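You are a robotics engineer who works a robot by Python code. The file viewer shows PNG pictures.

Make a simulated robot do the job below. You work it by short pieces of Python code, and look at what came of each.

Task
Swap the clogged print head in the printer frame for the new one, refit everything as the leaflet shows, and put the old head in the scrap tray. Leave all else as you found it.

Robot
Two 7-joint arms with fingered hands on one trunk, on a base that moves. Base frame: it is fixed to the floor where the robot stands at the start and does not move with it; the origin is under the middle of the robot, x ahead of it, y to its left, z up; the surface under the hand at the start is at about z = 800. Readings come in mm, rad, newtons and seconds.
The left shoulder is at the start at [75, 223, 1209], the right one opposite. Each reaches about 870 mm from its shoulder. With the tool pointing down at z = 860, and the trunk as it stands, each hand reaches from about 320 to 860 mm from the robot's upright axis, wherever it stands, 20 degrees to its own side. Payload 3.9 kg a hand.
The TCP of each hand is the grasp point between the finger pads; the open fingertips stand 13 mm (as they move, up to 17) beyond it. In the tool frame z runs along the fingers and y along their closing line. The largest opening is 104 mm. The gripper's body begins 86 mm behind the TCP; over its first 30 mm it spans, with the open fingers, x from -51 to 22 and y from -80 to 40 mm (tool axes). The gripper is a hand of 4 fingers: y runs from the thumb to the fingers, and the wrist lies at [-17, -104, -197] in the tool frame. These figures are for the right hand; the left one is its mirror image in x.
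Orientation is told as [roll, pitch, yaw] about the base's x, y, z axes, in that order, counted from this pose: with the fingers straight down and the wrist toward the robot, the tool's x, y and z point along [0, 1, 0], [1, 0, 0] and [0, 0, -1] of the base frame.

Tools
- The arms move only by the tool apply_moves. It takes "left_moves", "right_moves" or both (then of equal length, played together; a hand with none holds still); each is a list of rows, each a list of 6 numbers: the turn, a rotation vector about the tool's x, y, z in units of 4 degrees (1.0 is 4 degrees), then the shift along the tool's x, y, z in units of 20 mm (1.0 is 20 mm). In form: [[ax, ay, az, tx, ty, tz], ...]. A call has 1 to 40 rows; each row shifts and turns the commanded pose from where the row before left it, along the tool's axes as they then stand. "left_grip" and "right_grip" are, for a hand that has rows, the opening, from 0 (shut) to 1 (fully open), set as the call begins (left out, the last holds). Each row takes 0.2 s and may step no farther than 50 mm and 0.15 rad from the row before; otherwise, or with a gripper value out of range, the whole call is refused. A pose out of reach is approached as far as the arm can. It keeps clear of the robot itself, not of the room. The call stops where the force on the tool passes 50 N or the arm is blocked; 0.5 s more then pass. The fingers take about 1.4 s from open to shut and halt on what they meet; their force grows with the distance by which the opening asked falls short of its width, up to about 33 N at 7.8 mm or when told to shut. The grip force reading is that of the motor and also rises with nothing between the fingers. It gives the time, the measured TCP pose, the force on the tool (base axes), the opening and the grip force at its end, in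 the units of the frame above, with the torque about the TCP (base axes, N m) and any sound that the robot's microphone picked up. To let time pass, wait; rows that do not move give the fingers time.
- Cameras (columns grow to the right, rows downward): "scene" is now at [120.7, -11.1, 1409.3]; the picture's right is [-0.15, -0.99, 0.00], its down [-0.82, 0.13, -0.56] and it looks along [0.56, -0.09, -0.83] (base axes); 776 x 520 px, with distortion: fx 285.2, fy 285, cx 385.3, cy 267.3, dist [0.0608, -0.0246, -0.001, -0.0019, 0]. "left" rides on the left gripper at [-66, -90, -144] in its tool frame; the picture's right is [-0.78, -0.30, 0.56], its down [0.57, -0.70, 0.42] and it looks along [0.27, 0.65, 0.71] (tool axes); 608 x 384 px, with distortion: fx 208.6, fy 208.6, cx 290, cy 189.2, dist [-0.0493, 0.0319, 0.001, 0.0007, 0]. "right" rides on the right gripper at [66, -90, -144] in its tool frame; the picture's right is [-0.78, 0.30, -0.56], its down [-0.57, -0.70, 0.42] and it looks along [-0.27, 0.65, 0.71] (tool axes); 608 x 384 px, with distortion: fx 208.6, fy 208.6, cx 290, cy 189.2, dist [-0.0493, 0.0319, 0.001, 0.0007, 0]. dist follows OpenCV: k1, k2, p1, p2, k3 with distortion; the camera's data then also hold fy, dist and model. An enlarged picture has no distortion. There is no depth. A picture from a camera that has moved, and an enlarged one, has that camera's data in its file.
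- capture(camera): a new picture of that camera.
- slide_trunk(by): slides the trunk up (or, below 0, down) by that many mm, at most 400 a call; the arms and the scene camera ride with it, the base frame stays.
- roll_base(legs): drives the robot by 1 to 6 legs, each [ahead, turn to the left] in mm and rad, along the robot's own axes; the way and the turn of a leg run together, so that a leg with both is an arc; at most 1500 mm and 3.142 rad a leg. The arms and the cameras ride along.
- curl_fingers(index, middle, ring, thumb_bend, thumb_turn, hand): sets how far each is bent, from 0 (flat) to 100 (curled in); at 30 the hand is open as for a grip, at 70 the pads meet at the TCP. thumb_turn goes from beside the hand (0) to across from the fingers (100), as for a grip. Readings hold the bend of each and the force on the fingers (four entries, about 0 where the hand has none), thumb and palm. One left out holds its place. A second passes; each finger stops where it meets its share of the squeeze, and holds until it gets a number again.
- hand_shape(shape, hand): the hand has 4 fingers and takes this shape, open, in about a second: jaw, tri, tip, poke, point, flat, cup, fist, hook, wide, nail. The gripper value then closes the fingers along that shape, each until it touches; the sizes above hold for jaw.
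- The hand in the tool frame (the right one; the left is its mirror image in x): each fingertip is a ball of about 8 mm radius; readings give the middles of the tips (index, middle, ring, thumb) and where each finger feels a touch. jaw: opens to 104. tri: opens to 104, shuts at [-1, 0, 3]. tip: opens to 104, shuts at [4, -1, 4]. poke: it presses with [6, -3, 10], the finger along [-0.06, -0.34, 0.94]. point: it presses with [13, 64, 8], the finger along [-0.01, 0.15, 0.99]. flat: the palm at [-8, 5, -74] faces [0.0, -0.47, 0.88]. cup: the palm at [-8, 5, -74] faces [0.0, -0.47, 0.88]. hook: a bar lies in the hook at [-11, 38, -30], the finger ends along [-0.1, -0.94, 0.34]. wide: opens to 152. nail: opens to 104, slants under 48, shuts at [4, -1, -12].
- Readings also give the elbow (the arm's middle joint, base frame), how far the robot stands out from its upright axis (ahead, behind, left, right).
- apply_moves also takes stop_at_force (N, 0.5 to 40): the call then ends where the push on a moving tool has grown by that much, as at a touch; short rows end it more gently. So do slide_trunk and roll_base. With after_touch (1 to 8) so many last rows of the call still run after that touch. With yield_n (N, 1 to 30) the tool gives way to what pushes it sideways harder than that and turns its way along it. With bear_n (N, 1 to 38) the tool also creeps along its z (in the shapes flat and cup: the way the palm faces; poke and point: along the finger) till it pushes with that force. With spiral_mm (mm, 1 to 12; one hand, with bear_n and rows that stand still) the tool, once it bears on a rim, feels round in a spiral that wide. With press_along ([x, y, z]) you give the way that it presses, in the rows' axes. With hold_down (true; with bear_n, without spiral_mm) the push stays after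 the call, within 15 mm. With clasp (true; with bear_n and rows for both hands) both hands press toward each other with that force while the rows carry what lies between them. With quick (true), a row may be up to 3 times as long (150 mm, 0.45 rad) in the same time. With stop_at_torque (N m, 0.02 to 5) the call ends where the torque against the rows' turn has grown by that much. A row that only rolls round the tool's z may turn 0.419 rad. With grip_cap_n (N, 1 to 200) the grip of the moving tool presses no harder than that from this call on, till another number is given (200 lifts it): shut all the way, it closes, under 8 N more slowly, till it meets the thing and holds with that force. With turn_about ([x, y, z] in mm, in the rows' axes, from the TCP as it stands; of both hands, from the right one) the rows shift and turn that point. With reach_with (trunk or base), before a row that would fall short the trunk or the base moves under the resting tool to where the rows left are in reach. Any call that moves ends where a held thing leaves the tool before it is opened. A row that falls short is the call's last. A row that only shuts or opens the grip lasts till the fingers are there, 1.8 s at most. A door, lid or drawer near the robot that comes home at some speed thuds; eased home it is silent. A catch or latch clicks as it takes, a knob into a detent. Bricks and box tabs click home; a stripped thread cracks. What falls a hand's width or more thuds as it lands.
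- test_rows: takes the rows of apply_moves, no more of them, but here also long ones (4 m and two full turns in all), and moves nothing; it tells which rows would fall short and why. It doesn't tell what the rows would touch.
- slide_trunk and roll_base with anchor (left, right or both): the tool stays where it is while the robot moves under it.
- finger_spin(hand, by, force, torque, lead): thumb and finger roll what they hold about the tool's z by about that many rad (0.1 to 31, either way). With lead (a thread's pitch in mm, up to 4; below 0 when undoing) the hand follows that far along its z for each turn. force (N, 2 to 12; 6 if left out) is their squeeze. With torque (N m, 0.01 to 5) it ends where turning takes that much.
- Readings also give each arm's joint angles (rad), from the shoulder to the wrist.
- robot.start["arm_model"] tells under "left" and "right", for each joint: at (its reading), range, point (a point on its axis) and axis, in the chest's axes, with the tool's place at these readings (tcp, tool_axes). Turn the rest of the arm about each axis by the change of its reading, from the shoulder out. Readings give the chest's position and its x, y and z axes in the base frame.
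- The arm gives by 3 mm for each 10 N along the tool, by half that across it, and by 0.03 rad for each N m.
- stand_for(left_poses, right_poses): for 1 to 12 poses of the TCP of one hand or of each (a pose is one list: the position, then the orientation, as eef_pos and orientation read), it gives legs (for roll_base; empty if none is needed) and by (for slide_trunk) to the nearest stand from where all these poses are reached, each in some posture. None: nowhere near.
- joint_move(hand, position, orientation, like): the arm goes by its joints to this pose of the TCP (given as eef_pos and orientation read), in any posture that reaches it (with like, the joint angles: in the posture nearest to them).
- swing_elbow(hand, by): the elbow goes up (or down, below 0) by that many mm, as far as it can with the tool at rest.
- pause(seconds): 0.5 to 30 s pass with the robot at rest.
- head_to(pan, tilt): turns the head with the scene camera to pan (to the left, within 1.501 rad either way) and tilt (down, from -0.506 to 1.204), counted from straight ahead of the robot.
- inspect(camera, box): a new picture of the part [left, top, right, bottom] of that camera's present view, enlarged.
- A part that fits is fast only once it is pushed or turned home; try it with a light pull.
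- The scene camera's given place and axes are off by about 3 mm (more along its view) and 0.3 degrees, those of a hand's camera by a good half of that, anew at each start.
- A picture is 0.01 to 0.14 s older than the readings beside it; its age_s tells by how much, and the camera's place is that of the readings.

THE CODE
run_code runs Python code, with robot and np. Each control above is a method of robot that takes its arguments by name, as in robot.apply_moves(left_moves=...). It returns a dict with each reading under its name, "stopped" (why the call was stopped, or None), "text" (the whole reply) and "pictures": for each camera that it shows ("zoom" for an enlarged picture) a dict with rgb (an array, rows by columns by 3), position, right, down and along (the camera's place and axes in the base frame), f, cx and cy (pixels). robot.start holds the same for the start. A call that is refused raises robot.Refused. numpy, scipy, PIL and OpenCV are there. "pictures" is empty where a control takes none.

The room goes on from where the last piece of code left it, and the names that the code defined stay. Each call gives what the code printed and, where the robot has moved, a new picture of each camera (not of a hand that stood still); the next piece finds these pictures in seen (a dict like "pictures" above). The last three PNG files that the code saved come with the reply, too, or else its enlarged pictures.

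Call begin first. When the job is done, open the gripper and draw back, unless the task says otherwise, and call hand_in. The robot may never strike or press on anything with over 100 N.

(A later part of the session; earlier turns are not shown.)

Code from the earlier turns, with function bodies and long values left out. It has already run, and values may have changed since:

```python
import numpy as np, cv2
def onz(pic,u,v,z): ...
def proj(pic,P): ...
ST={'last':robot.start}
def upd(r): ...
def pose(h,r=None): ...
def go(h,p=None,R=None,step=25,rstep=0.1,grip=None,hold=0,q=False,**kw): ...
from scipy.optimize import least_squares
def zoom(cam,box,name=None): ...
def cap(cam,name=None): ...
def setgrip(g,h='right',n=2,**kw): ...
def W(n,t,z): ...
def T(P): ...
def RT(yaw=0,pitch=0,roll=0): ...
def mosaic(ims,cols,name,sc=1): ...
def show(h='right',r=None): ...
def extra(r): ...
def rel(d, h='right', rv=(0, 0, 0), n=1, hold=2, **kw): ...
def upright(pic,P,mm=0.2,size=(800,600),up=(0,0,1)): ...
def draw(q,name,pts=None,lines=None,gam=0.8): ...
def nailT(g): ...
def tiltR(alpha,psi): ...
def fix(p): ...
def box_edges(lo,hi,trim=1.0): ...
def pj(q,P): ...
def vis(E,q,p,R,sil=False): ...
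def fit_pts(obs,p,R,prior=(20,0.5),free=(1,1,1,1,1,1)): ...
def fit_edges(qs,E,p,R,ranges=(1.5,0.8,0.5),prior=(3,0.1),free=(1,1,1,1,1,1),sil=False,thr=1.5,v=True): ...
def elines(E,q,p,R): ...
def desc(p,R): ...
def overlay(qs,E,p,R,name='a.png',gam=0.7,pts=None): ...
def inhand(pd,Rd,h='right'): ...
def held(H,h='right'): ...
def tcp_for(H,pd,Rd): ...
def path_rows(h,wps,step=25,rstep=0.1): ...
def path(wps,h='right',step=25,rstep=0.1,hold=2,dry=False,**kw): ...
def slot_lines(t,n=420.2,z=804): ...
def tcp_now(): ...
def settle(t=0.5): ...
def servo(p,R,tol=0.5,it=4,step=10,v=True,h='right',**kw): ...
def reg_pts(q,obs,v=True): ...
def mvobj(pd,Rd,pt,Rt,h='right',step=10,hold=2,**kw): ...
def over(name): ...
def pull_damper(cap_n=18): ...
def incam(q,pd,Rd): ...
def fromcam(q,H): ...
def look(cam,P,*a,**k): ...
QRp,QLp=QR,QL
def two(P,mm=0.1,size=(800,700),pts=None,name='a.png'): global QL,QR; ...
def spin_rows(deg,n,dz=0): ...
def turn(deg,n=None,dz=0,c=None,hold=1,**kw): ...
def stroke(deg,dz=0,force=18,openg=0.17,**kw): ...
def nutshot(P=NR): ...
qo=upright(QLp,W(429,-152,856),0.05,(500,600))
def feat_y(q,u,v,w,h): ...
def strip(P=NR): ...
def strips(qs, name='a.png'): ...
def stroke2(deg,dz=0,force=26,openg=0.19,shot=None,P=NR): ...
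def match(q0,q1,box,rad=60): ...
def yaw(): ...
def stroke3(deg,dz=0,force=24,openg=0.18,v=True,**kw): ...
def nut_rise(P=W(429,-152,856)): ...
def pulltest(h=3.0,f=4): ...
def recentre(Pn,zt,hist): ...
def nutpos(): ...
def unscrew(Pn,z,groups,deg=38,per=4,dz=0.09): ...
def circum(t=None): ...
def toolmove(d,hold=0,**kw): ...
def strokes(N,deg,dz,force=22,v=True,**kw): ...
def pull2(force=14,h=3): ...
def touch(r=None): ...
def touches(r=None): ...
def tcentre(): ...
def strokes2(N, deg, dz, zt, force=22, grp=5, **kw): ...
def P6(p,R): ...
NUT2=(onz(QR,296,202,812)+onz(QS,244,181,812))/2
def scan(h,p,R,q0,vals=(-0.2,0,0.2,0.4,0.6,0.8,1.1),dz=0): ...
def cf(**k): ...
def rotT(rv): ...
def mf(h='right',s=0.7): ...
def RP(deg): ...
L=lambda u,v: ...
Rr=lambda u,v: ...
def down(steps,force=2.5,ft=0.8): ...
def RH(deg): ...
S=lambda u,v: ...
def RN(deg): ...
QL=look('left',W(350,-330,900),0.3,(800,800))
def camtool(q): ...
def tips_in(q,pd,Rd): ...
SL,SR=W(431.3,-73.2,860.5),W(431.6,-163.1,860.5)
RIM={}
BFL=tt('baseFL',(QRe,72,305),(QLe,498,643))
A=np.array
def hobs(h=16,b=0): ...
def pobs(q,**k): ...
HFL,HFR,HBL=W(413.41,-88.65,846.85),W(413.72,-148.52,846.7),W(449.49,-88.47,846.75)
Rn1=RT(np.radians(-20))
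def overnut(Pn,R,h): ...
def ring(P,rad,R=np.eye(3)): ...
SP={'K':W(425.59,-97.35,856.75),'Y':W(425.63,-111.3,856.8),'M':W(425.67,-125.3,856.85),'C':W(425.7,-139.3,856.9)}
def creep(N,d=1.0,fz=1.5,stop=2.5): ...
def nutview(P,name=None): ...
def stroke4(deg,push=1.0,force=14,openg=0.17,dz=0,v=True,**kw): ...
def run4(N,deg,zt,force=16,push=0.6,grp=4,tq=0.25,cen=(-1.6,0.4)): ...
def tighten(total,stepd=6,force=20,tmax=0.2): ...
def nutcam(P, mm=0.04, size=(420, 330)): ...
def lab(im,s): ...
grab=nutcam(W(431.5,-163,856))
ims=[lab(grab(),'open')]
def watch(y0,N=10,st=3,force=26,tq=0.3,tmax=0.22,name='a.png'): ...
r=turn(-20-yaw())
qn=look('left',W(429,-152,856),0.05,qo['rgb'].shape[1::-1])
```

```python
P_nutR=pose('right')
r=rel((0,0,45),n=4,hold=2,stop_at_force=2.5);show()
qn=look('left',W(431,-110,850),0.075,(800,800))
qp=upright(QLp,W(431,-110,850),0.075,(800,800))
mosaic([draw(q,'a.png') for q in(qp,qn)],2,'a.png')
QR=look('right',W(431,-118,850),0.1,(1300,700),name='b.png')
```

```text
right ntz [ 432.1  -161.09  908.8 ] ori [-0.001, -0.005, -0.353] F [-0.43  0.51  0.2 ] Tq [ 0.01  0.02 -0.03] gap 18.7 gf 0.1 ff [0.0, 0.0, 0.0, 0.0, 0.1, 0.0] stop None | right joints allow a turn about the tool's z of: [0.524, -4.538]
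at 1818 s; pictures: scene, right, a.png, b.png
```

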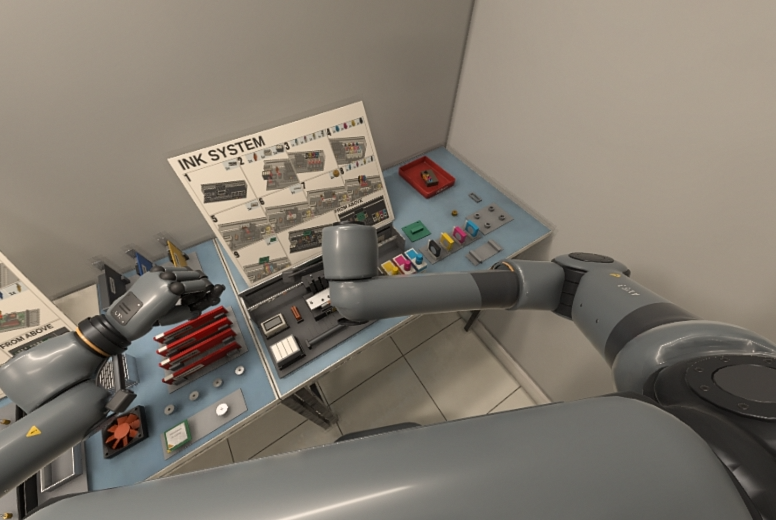

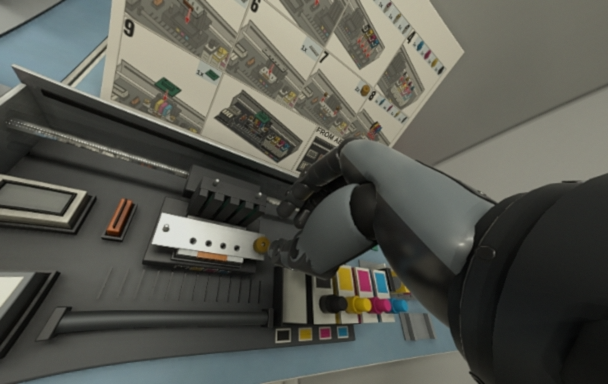

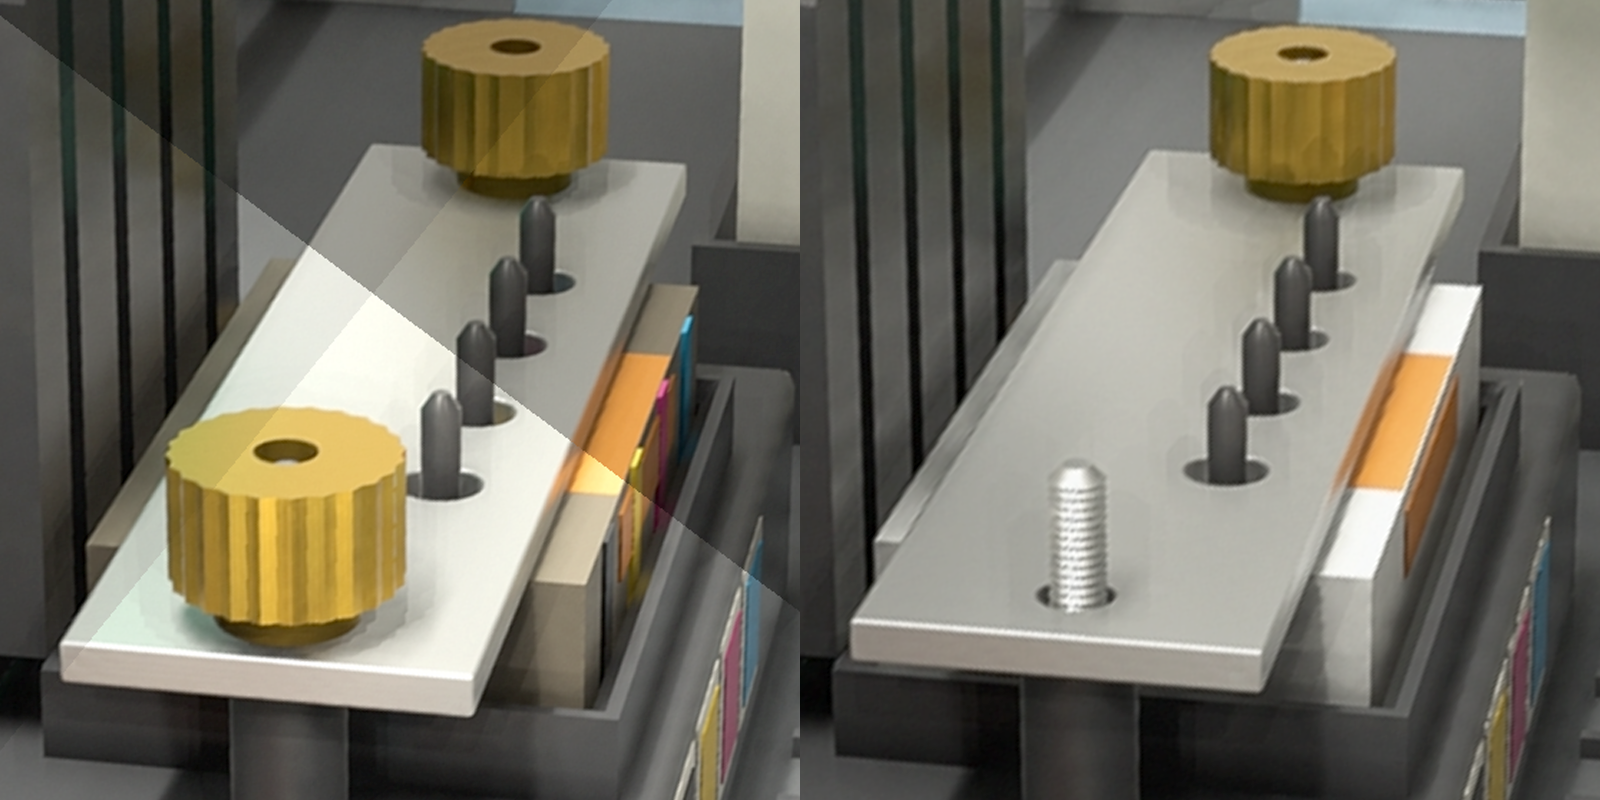

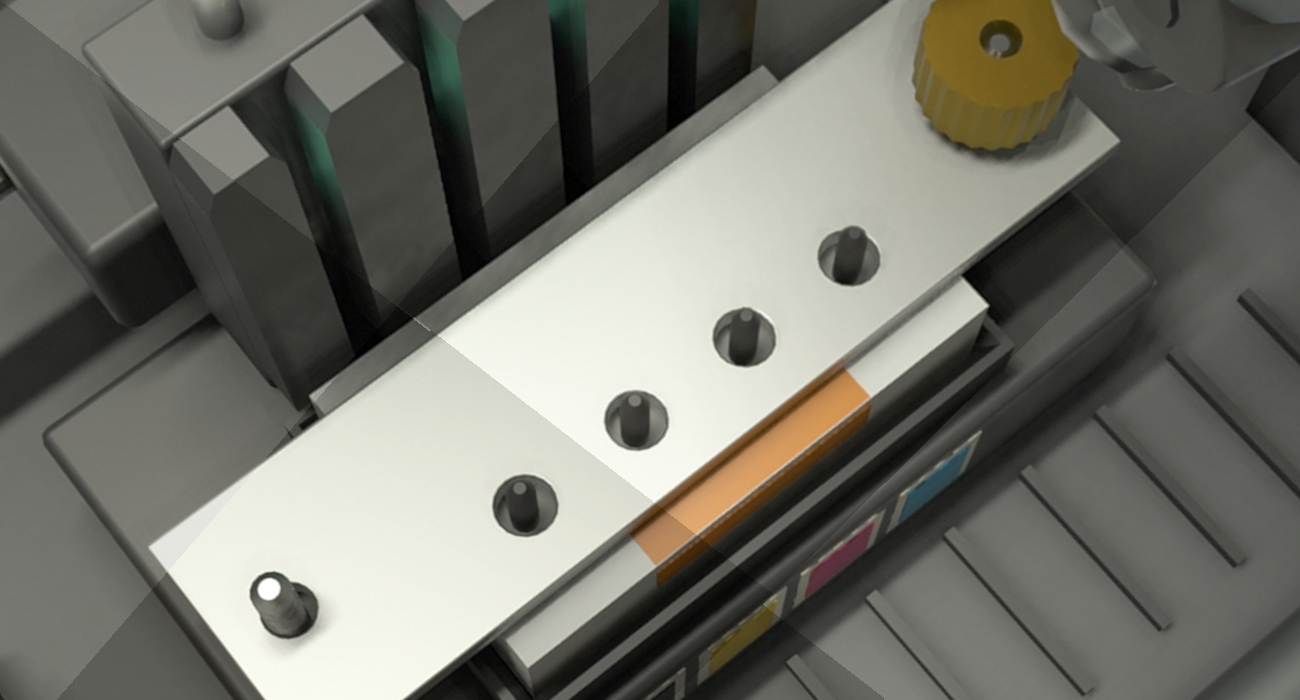

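```python
p,R=pose('right')
r=path([(p+[0,0,45],R),(W(450,-300,950),Rn1),(W(495,-500,920),Rn1),(overnut(NUT2,Rn1,30),Rn1)],step=22,hold=2,right_grip=0.3);print(r['right_joint angles'],r['right_elbow'])
QR=look('right',NUT2,0.1,(800,800));QS=look('scene',NUT2,0.15,(800,800))
mosaic([draw(q,'a.png',lines=[ring(NUT2,8),ring(NUT2-[0,0,9],8)],pts=[NUT2]) for q in(QR,QS)],2,'a.png')
```

```text
right ntz [ 504.03 -546.51  839.  ] ori [0.0, 0.004, -0.352] F [ 0.44 -0.74  0.2 ] Tq [-0.   -0.01  0.  ] gap 26.9 gf 0.0 ff [0.0, 0.1, 0.0, 0.1, 0.0, 0.1] stop None | right joints allow a turn about the tool's z of: [1.92, -1.222]
[0.654, 0.965, -0.846, 1.496, 0.766, -0.855, 0.665] [245.1, -427.3, 1085.9]
at 1824 s; pictures: scene, right, a.png
```

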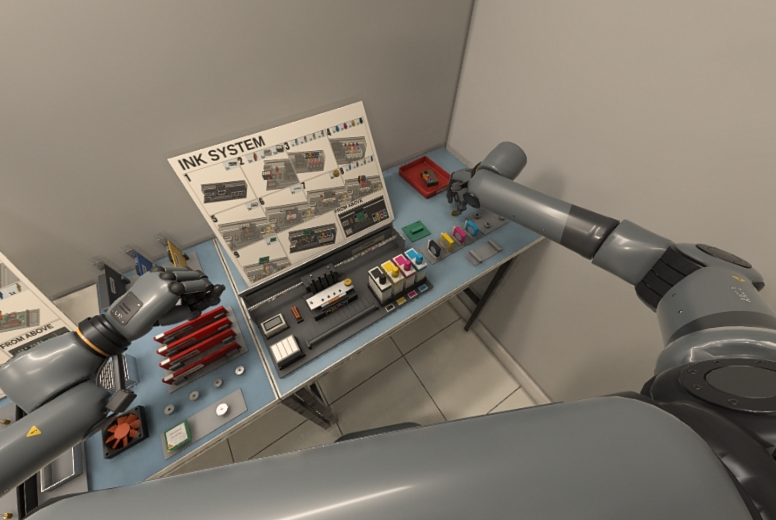

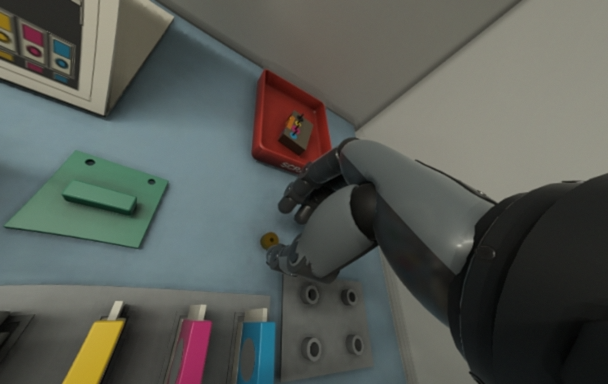

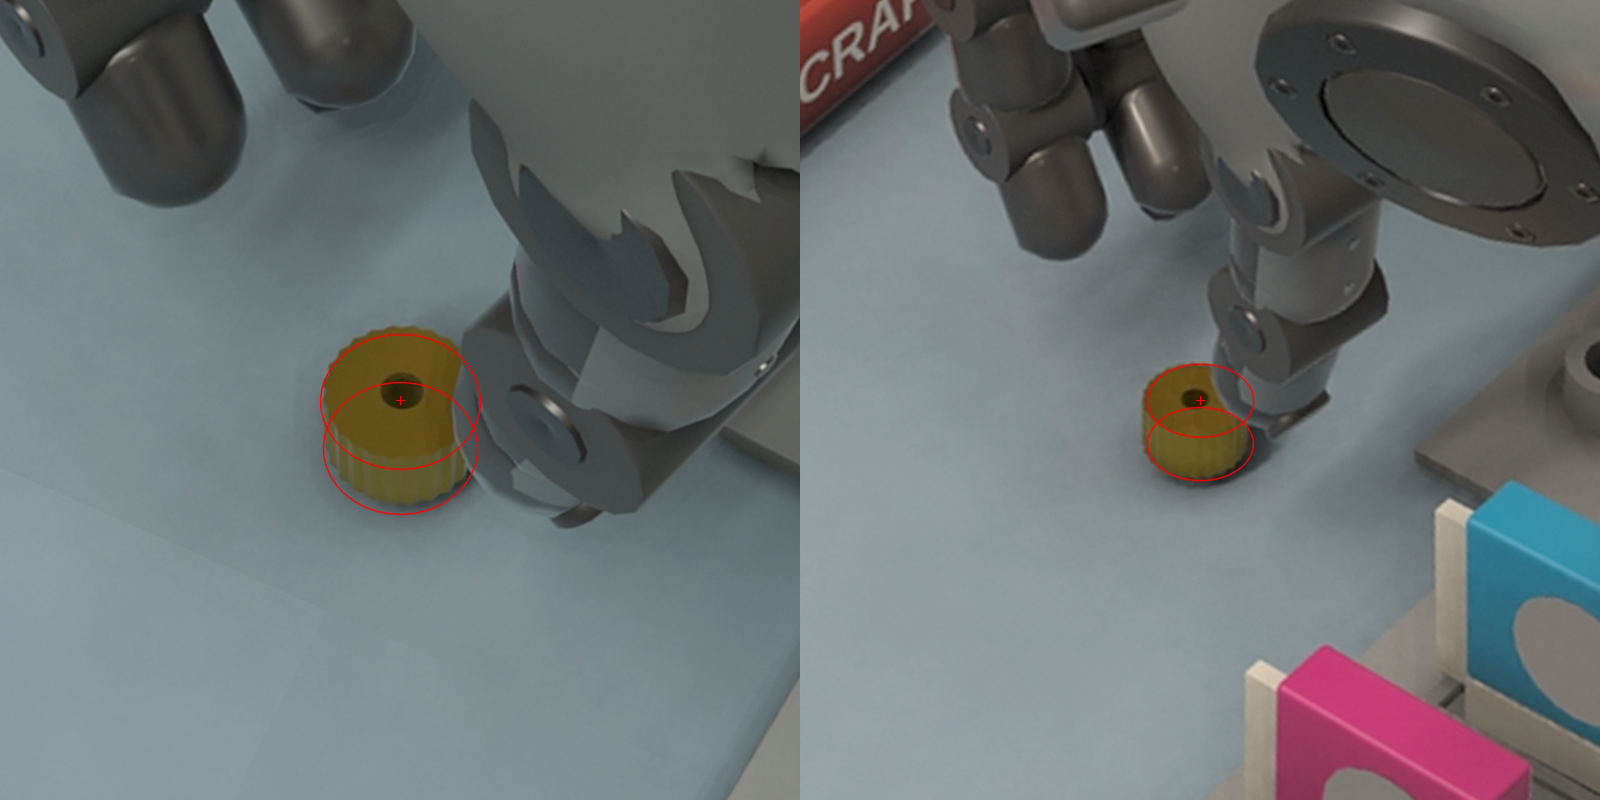

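```python
Pn=onz(QR,402,390,812);pt1,Rt1=camtool(QR)
d=overnut(Pn,Rt1,1.5)-pt1;print(T(d))
r=setgrip(0.25,n=2)
r=rel(T(d),n=6,hold=2,stop_at_force=2);show()
QR=look('right',NUT2,0.1,(800,800));Qb=QR
r=setgrip(0.0,n=3,grip_cap_n=10);show();print(touches(),tcentre())
r=rel((0,0,15),n=4,hold=2);show();print(touches(),tcentre())
QR=look('right',NUT2+[0,0,15],0.1,(800,800))
mosaic([draw(q,'a.png') for q in(Qb,QR)],2,'a.png')
```

```text
[ -1.63   1.4  -26.52]
right ntz [ 501.64 -546.99  812.5 ] ori [0.0, 0.002, -0.354] F [ 0.61 -0.59  0.1 ] Tq [-0.    0.02  0.  ] gap 24.9 gf 0.2 ff [0.3, 0.0, 0.0, 0.0, 0.1, 0.1] stop None | right joints allow a turn about the tool's z of: [1.92, -1.222]
right ntz [ 501.86 -546.98  812.6 ] ori [0.0, 0.002, -0.354] F [0.86 0.72 0.6 ] Tq [0.   0.   0.01] gap 6.2 gf 6.7 ff [2.4, 1.5, 0.0, 0.0, 3.0, 0.1] stop None | right joints allow a turn about the tool's z of: [1.92, -1.222]
[[4.2, 4.7, 6.0], [-7.4, 3.1, 3.3], None, [-0.4, -9.3, 2.5]] [-0.87 -1.39]
right ntz [ 502.16 -547.55  828.9 ] ori [-0.0, 0.004, -0.354] F [ 0.4  -0.83  0.4 ] Tq [ 0.03 -0.01 -0.01] gap 2.9 gf 9.4 ff [5.7, 4.7, 0.0, 0.0, 9.2, 0.0] stop None | right joints allow a turn about the tool's z of: [1.92, -1.222]
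[[3.7, 5.1, 5.1], [-7.0, 5.0, 3.7], None, [0.0, -8.4, 3.4]] [-1.6  -0.71]
at 1829 s; pictures: scene, right, a.png
```

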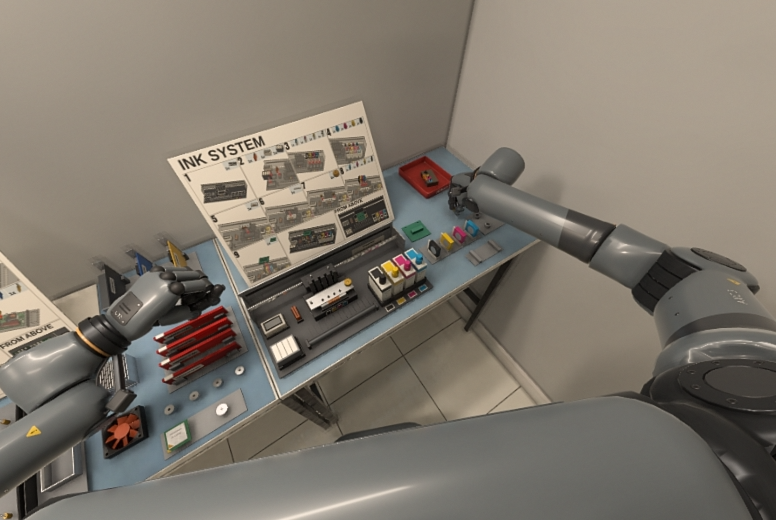

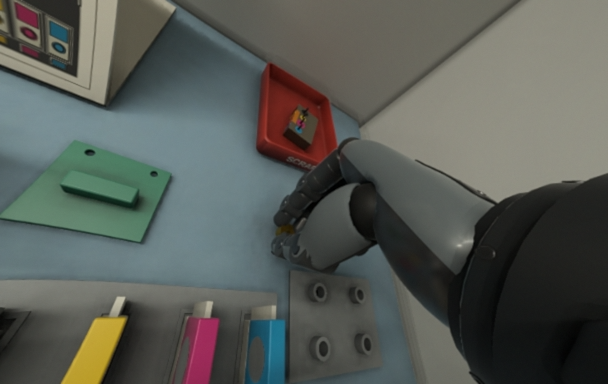

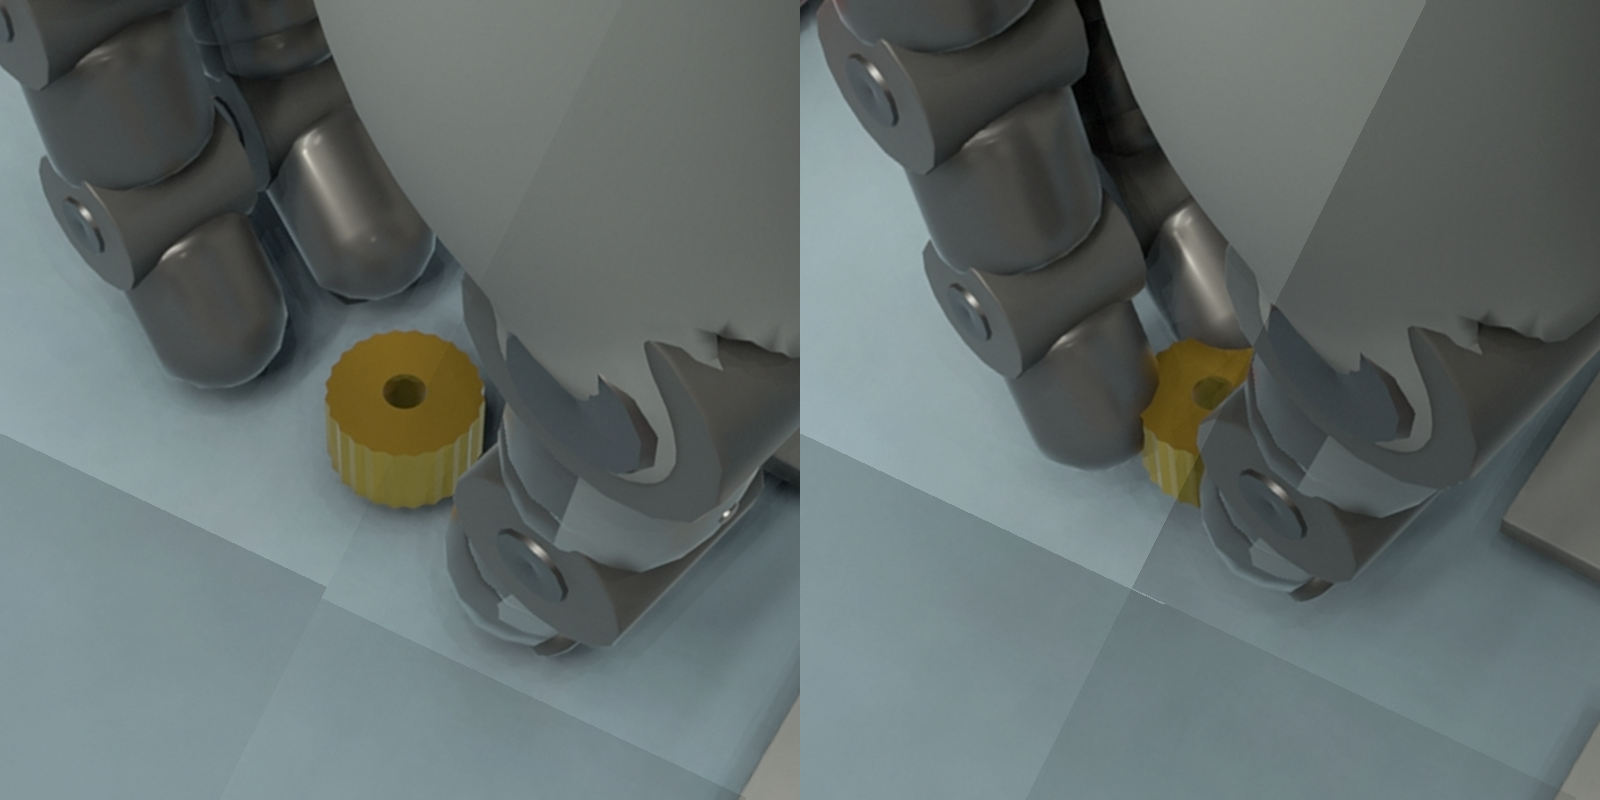

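```python
p,R=pose('right');Rl_=RT(np.radians(56))
r=path([(p+[0,0,115],R),(W(450,-300,950),RT(0)),(overnut(SL,Rl_,85),Rl_)],step=20,hold=0);print(touches(),r['right_joint angles'],r['right_elbow'])
if r['right_elbow'][2]>1100:
    r=upd(robot.swing_elbow(hand='right',by=float(1070-r['right_elbow'][2])));print(r['right_joint angles'],r['right_elbow'])
r=go('right',SL-Rl_@A([-1.7,-0.8,0])+[0,0,21],Rl_,step=12,hold=2,q=True,stop_at_force=2);show();print(touches(),tcentre())
two(SL+W(0,-8,3),mm=0.1,size=(800,800))
```

```text
right ntz [427.61 -71.58 944.1 ] ori [0.003, -0.006, 0.983] F [ 0.17  0.14 -1.3 ] Tq [-0.02 -0.    0.02] gap 3.8 gf 9.9 ff [7.5, 4.9, 0.1, 0.1, 10.2, 0.0] stop None | right joints allow a turn about the tool's z of: [1.571, -3.316]
[[4.4, 5.0, 3.7], [-7.5, 5.1, 2.7], None, [0.5, -8.1, 3.1]] [0.958, 0.658, -1.101, 2.143, 1.068, -1.096, 0.178] [324.1, -338.7, 1089.5]
right ntz [430.63 -71.15 882.5 ] ori [-0.005, 0.003, 0.983] F [-0.62 -0.17  0.1 ] Tq [0.   0.   0.01] gap 3.8 gf 10.5 ff [7.4, 4.9, 0.1, 0.0, 10.1, 0.0] stop None | right joints allow a turn about the tool's z of: [1.745, -3.316]
[[3.8, 5.2, 3.2], [-7.0, 5.1, 2.9], None, [-0.1, -7.9, 3.2]] [-1.55 -0.34]
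at 1839 s; pictures: scene, right, a.png
```

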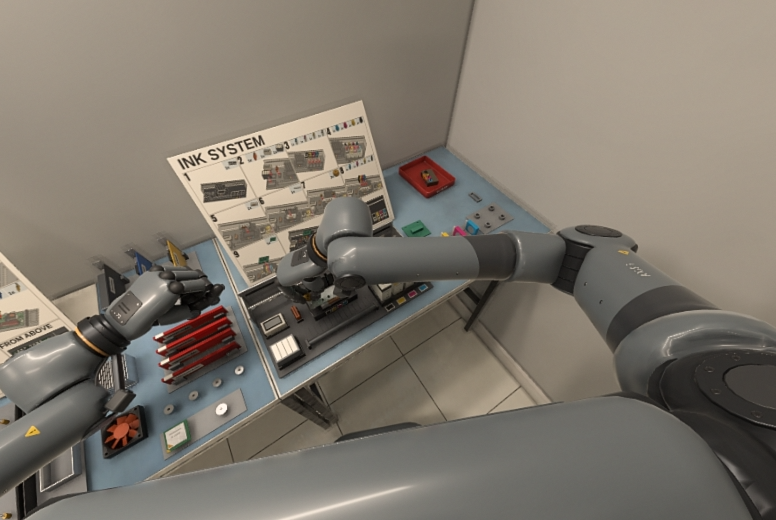

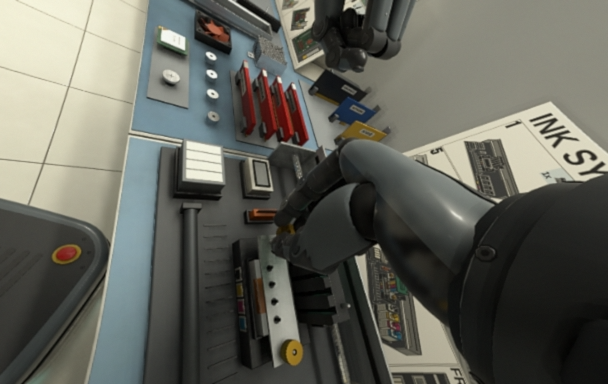

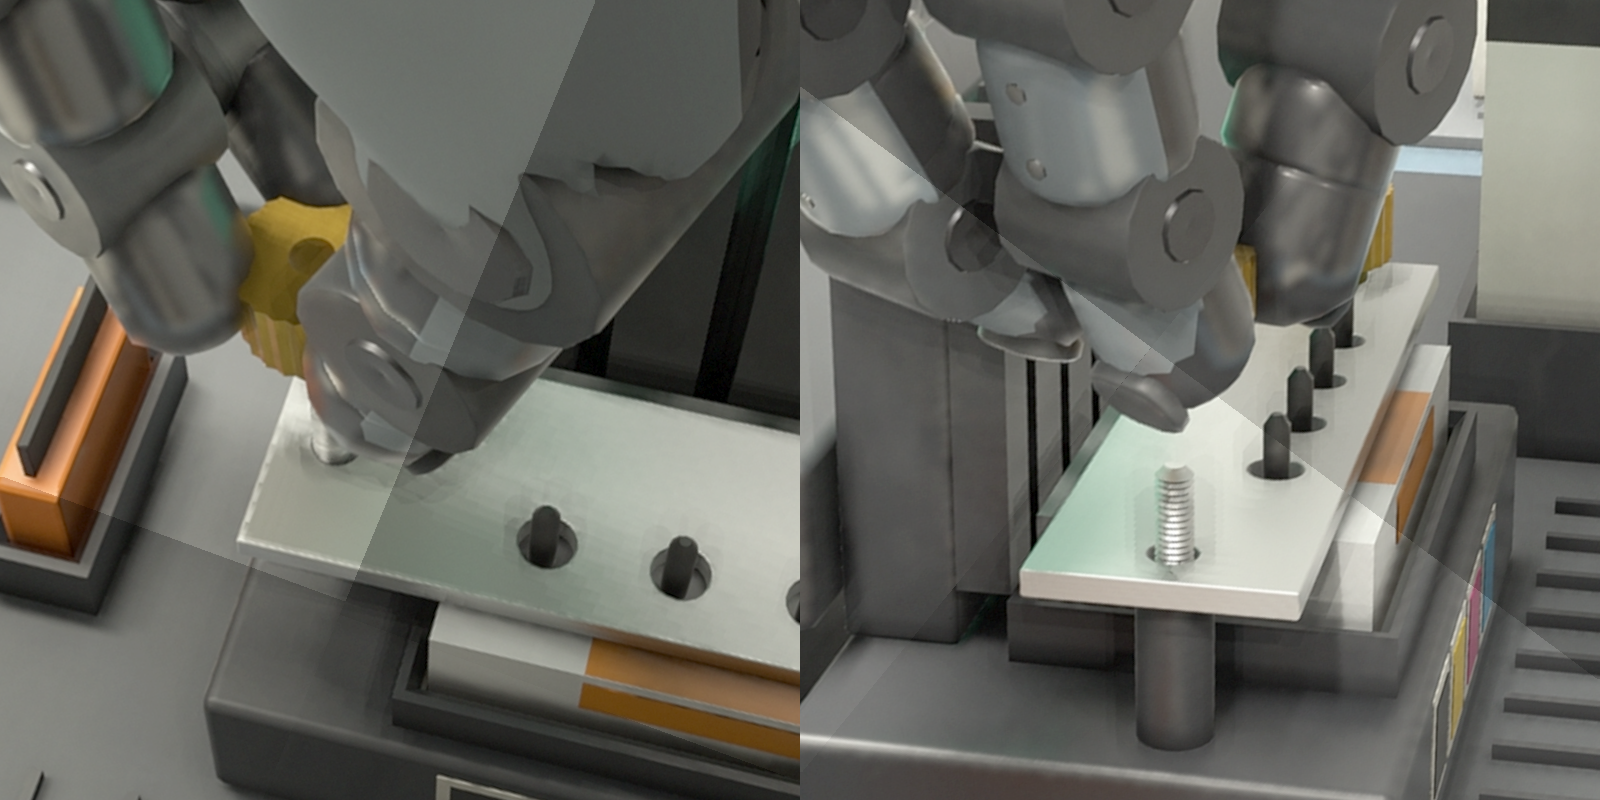

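```python
def nutfit(uvR,uL,vL,Pg):
    def f(x):
        P=Pg+x;a=pj(QR,P)[0]-uvR;b=pj(QL,P)[0]
        rad=8*QL['f']/np.linalg.norm(P-QL['position'])
        return np.r_[a,b[0]+rad-uL,0.3*(b[1]-vL)]
    s=least_squares(f,np.zeros(3));print('res',s.fun);return Pg+s.x
reg_pts(QR,[(SP['K'],(546,512)),(SP['Y'],(683,542)),(HFL,(429,638)),(RIM['FL'],(391,695)),(BFL,(206,705))])
reg_pts(QL,[(SL,(374,464)),(SP['K'],(477,414)),(SP['Y'],(501,368)),(HFR,(651,346)),(RIM['FL'],(598,639)),(RIM['BL'],(208,602))])
Pt=nutfit(A((312,256)),456,250,SL+[0,0,20]);print('offset',T(Pt-SL))
pt1,Rt1=camtool(QR);print('nut top in tool',Rt1.T@(Pt-pt1));print('stud base in QR',pj(QR,SL-[0,0,9.7]))
```

```text
reg right [-0.54  0.05 -0.88] res [-0.28 -0.29 -0.19 -0.2  -0.18  0.18  0.62  0.54  0.02 -0.21]
reg left [-0.85 -0.57  0.48] res [-0.11 -0.04 -0.04  0.09 -0.06  0.04  0.14  0.16  0.11 -0.08 -0.02 -0.19]
res [ 0.02 -0.07  0.06  0.16]
offset [-0.12  0.57 22.16]
nut top in tool [-1.42 -0.9   0.69]
stud base in QR [[328.63 441.86]]
at 1839 s; pictures: none, as the robot has not moved
```

```python
r=rel((0.1,-0.5,-8.5),n=3,hold=2,stop_at_force=1.5);show()
two(SL+W(0,-8,3),mm=0.1,size=(800,800))
```

```text
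right ntz [430.87 -72.35 874.4 ] ori [-0.005, 0.003, 0.983] F [-0.38  0.38  0.6 ] Tq [0.04 0.01 0.03] gap 3.8 gf 9.7 ff [7.4, 4.7, 0.0, 0.1, 10.3, 0.0] stop None | right joints allow a turn about the tool's z of: [1.745, -3.316]
at 1840 s; pictures: scene, right, a.png
```

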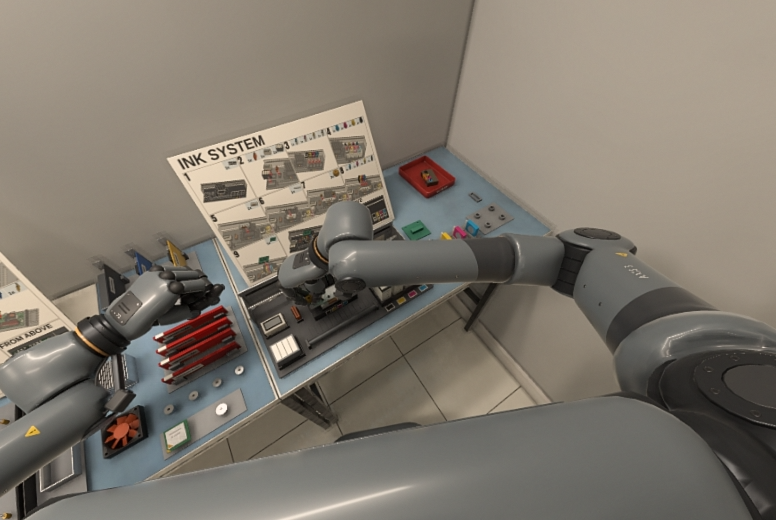

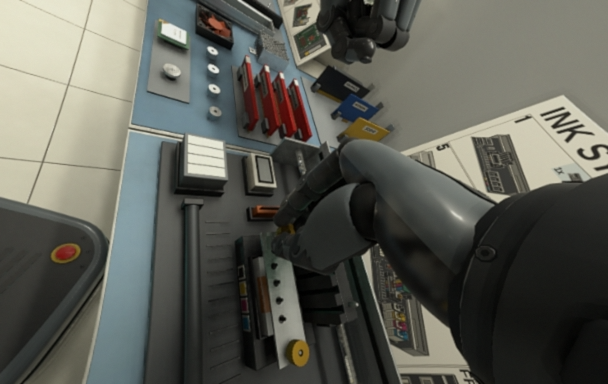

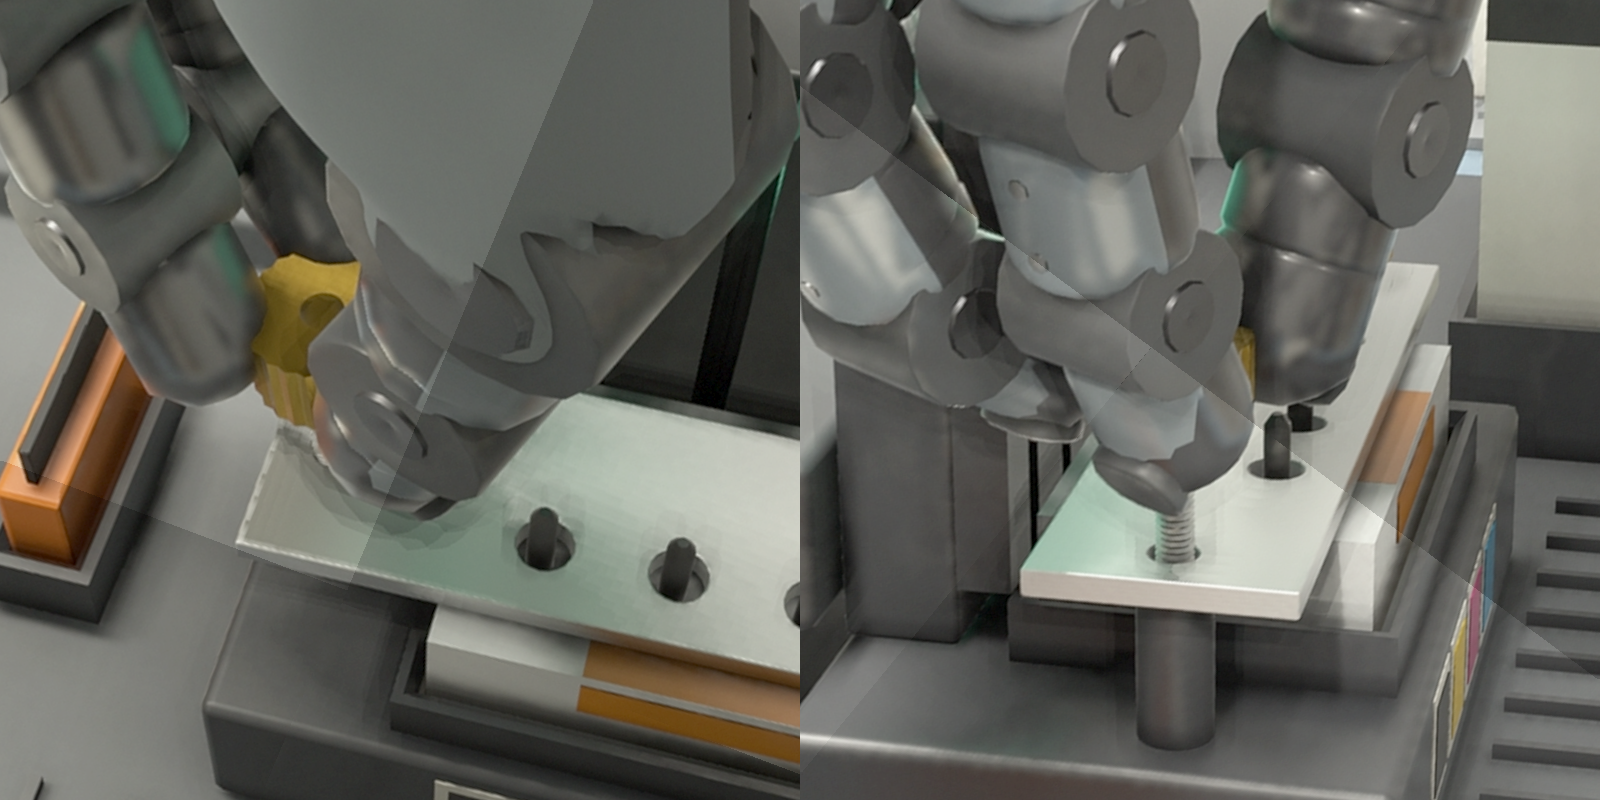

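```python
reg_pts(QR,[(SP['K'],(543,513)),(SP['Y'],(682,544)),(HFL,(426,643)),(RIM['FL'],(389,699)),(BFL,(203,711))])
reg_pts(QL,[(SP['K'],(477,414)),(HFR,(651,346)),(RIM['FL'],(598,639)),(RIM['BL'],(208,602))])
Pt=nutfit(A((323,311)),455,333,SL+[0,0,14]);off=T(Pt-SL);print('offset',off)
rel((-off[0],-off[1],-1),hold=2,stop_at_force=1.5)
r=creep(12)
two(SL+W(0,-8,0),mm=0.1,size=(800,800))
```

```text
reg right [-0.17 -0.08 -1.07] res [-0.18 -0.17 -0.23 -0.18 -0.15  0.01  0.54  0.62  0.02 -0.26]
reg left [-0.88 -0.63  0.46] res [-0.08  0.09  0.1   0.16  0.07 -0.07 -0.07 -0.18]
res [-0.01  0.05 -0.04 -0.1 ]
offset [ 0.09 -0.38 13.5 ]
[430.47 -72.28 872.8 ] [0.14 0.04 0.2 ] [7.6, 4.8, 0.0, 0.0, 10.3, 0.1] False False [[4.5, 4.8, 4.6], [-6.9, 5.2, 3.9], None, [-0.3, -8.0, 3.2]]
[430.47 -72.28 872.8 ] [-0.15  0.09 -0.4 ] [7.8, 4.9, 0.0, 0.1, 10.4, 0.1] False False [[4.4, 4.8, 4.5], [-7.5, 5.1, 3.3], None, [0.0, -7.0, 2.9]]
[430.69 -71.5  871.2 ] [-0.11  0.12 -0.05] [7.6, 5.0, 0.0, 0.0, 10.4, 0.0] False False [[4.2, 4.9, 3.3], [-6.8, 4.6, 4.6], None, [0.5, -8.0, 3.2]]
[429.93 -71.5  869.6 ] [ 0.43 -0.13  0.03] [7.6, 5.4, 0.1, 0.0, 10.6, 0.0] False False [[4.1, 4.6, 4.9], [-7.0, 3.7, 4.2], None, [-0.1, -6.4, 3.2]]
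[430.05 -71.23 869.3 ] [ 0.2  -0.04 -0.46] [7.5, 5.3, 0.1, 0.0, 10.5, 0.1] False False [[3.2, 4.9, 4.4], [-7.1, 5.0, 3.9], None, [0.2, -7.4, 2.9]]
[428.76 -72.19 868.3 ] [ 0.16  0.15 -0.15] [7.4, 5.4, 0.0, 0.0, 10.6, 0.0] False False [[3.9, 5.0, 3.6], [-7.4, 4.6, 3.9], None, [-0.4, -6.9, 2.8]]
[430.59 -72.   867.3 ] [ 0.11 -0.4  -0.02] [7.3, 5.3, 0.0, 0.1, 10.8, 0.1] False False [[4.7, 4.9, 4.4], [-8.0, 4.7, 3.3], None, [-0.2, -8.0, 2.9]]
[430.38 -71.48 864.9 ] [-0.36 -0.52 -0.27] [7.2, 5.3, 0.1, 0.0, 10.7, 0.0] False False [[3.7, 5.1, 4.3], [-6.8, 4.9, 2.4], None, [-0.3, -7.9, 2.0]]
[431.29 -72.64 864.2 ] [-0.68 -0.93  0.49] [7.3, 5.0, 0.0, 0.0, 10.9, 0.0] False False [[4.6, 3.5, 5.5], [-7.1, 4.2, 3.3], None, [0.1, -7.7, 3.4]]
[431.29 -72.64 863.9 ] [-0.53 -0.95  1.57] [7.6, 5.5, 0.1, 0.0, 10.9, 0.0] False False [[4.7, 4.7, 3.6], [-7.5, 3.8, 4.0], None, [-0.5, -7.9, 3.2]]
at 1851 s; pictures: scene, right, a.png
```

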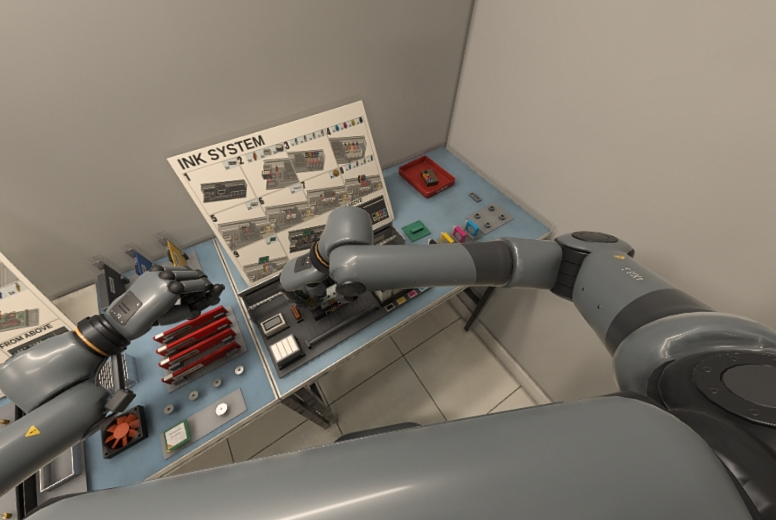

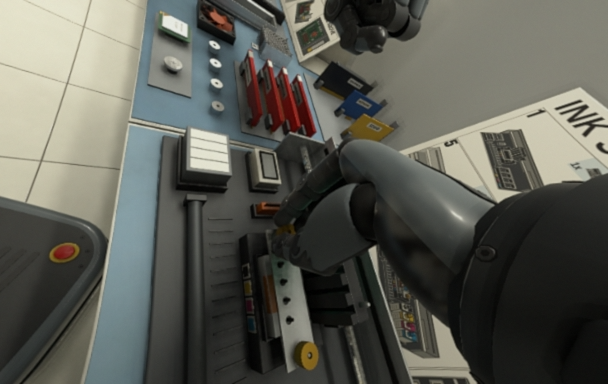

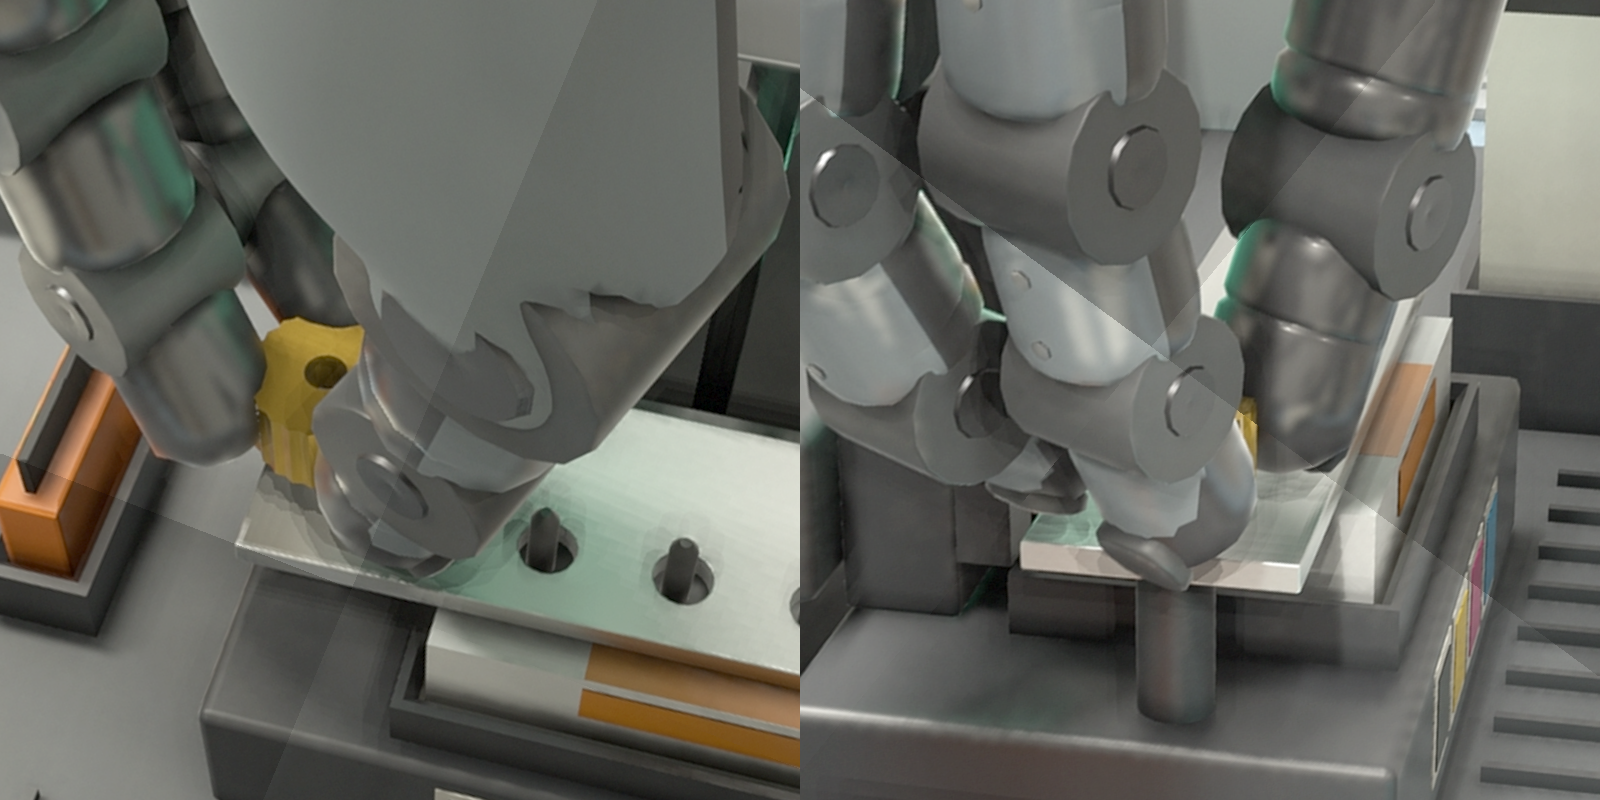

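```python
r=turn(42-yaw(),dz=-0.3,c=(-1.5,-0.6),hold=2,stop_at_torque=0.2);show();print(touches(),tcentre())
r=setgrip(0.17,n=1);toolmove([-0.2,-0.6,-1.8]);ST['push']=0
def peek(back=True,h=28):
    y=yaw();r=setgrip(0.17,n=1);pz=ST.get('push',0)
    rel((0,0,h+pz),n=2,hold=2);ST['push']=0
    q=look('left',W(431,-80,853),0.05,(600,600))
    if back: rel((0,0,-h),n=3,hold=1,stop_at_force=2.5)
    return q
U0=peek();show()
for i in range(12):
    r=stroke4(-23,push=1.4,dz=-0.04,stop_at_torque=0.25)
    if r['stopped']: break
U1=peek();show()
Uo=upright(QLp,W(431,-80,853),0.05,(600,600))
mosaic([draw(q,'a.png') for q in(Uo,U0,U1)],3,'a.png')
```

```text
right ntz [431.59 -72.44 863.7 ] ori [-0.002, 0.0, 0.724] F [-0.05  0.13  1.7 ] Tq [-0.02  0.01 -0.02] gap 4.7 gf 9.9 ff [7.6, 6.2, 0.0, 0.1, 10.3, 0.1] stop None | right joints allow a turn about the tool's z of: [1.571, -3.491]
[[3.2, 5.0, 3.9], [-7.2, 4.2, 2.9], None, [0.2, -7.9, 2.8]] [-1.59 -0.68]
right ntz [429.79 -70.57 865.2 ] ori [-0.002, 0.002, 0.726] F [ 0.02 -0.45  0.3 ] Tq [0.   0.   0.01] gap 18.2 gf 0.0 ff [0.0, 0.1, 0.0, 0.0, 0.1, 0.0] stop None | right joints allow a turn about the tool's z of: [1.571, -3.491]
t 1861 ntz [429.7  -72.27 865.6 ] yaw 41.7 F [-1.59 -2.91  2.4 ] Tz 0.02 gap 7.2 ff [6.1, 6.2, 0.0, 0.0, 13.3, 0.0] None False [-1.8   0.47]
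t 1866 ntz [430.64 -72.13 866.3 ] yaw 41.8 F [-0.63  0.06  2.8 ] Tz 0.02 gap 5.5 ff [5.9, 8.9, 0.0, 0.0, 12.9, 0.1] None False [-1.42  0.58]
t 1871 ntz [430.01 -71.32 865.3 ] yaw 42.1 F [-2.7   1.06  2.  ] Tz -0.03 gap 6.6 ff [8.7, 6.4, 0.0, 0.1, 13.0, 0.0] None False [-1.91  0.81]
t 1875 ntz [429.56 -72.1  865.  ] yaw 41.9 F [-2.07 -1.5   3.  ] Tz -0.02 gap 7.5 ff [6.0, 7.4, 0.0, 0.0, 12.9, 0.1] None False [-2.37  0.01]
t 1879 ntz [430.29 -72.42 865.6 ] yaw 41.7 F [-0.79  0.45  2.2 ] Tz 0.04 gap 6.4 ff [7.7, 7.2, 0.0, 0.0, 12.9, 0.0] None False [-1.57  0.93]
t 1884 ntz [431.06 -70.9  865.3 ] yaw 41.6 F [-1.5   2.07  1.3 ] Tz 0.01 gap 7.7 ff [5.0, 6.0, 0.0, 0.0, 9.1, 0.0] None False [-1.85 -0.62]
t 1888 ntz [429.68 -71.83 865.6 ] yaw 41.9 F [-0.33 -0.51  3.2 ] Tz -0.01 gap 6.7 ff [7.9, 6.5, 0.1, 0.0, 12.4, 0.1] None False [-1.82  0.5 ]
t 1893 ntz [429.04 -71.55 866.2 ] yaw 41.8 F [-2.87 -0.83  1.9 ] Tz 0.01 gap 8.3 ff [7.2, 4.8, 0.1, 0.0, 12.5, 0.1] None False [-1.82  0.35]
t 1898 ntz [430.23 -72.07 866.3 ] yaw 42.0 F [-0.7  -0.35  1.2 ] Tz 0.01 gap 7.0 ff [6.5, 8.2, 0.1, 0.0, 13.2, 0.0] None False [-1.39  0.21]
t 1902 ntz [430.67 -71.06 866.6 ] yaw 41.7 F [-0.57 -0.3   3.4 ] Tz -0.02 gap 7.0 ff [7.1, 6.8, 0.1, 0.1, 12.3, 0.0] None False [-2.42 -0.45]
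t 1906 ntz [429.62 -71.47 865.4 ] yaw 41.9 F [0.87 0.49 3.  ] Tz 0.0 gap 8.7 ff [3.8, 6.2, 0.0, 0.0, 8.8, 0.0] None False [-1.1   0.07]
t 1910 ntz [430.46 -71.29 866.2 ] yaw 41.6 F [-0.4   0.83 -0.5 ] Tz 0.04 gap 8.4 ff [5.5, 3.2, 0.0, 0.1, 6.8, 0.0] None False [-2.47 -0.75]
right ntz [430.81 -71.23 866.4 ] ori [-0.002, 0.007, 0.73] F [-0.08 -0.18  0.1 ] Tq [-0.   -0.01  0.02] gap 16.5 gf 0.0 ff [0.0, 0.1, 0.0, 0.1, 0.1, 0.0] stop None | right joints allow a turn about the tool's z of: [1.571, -3.491]
at 1914 s; pictures: scene, right, a.png
```

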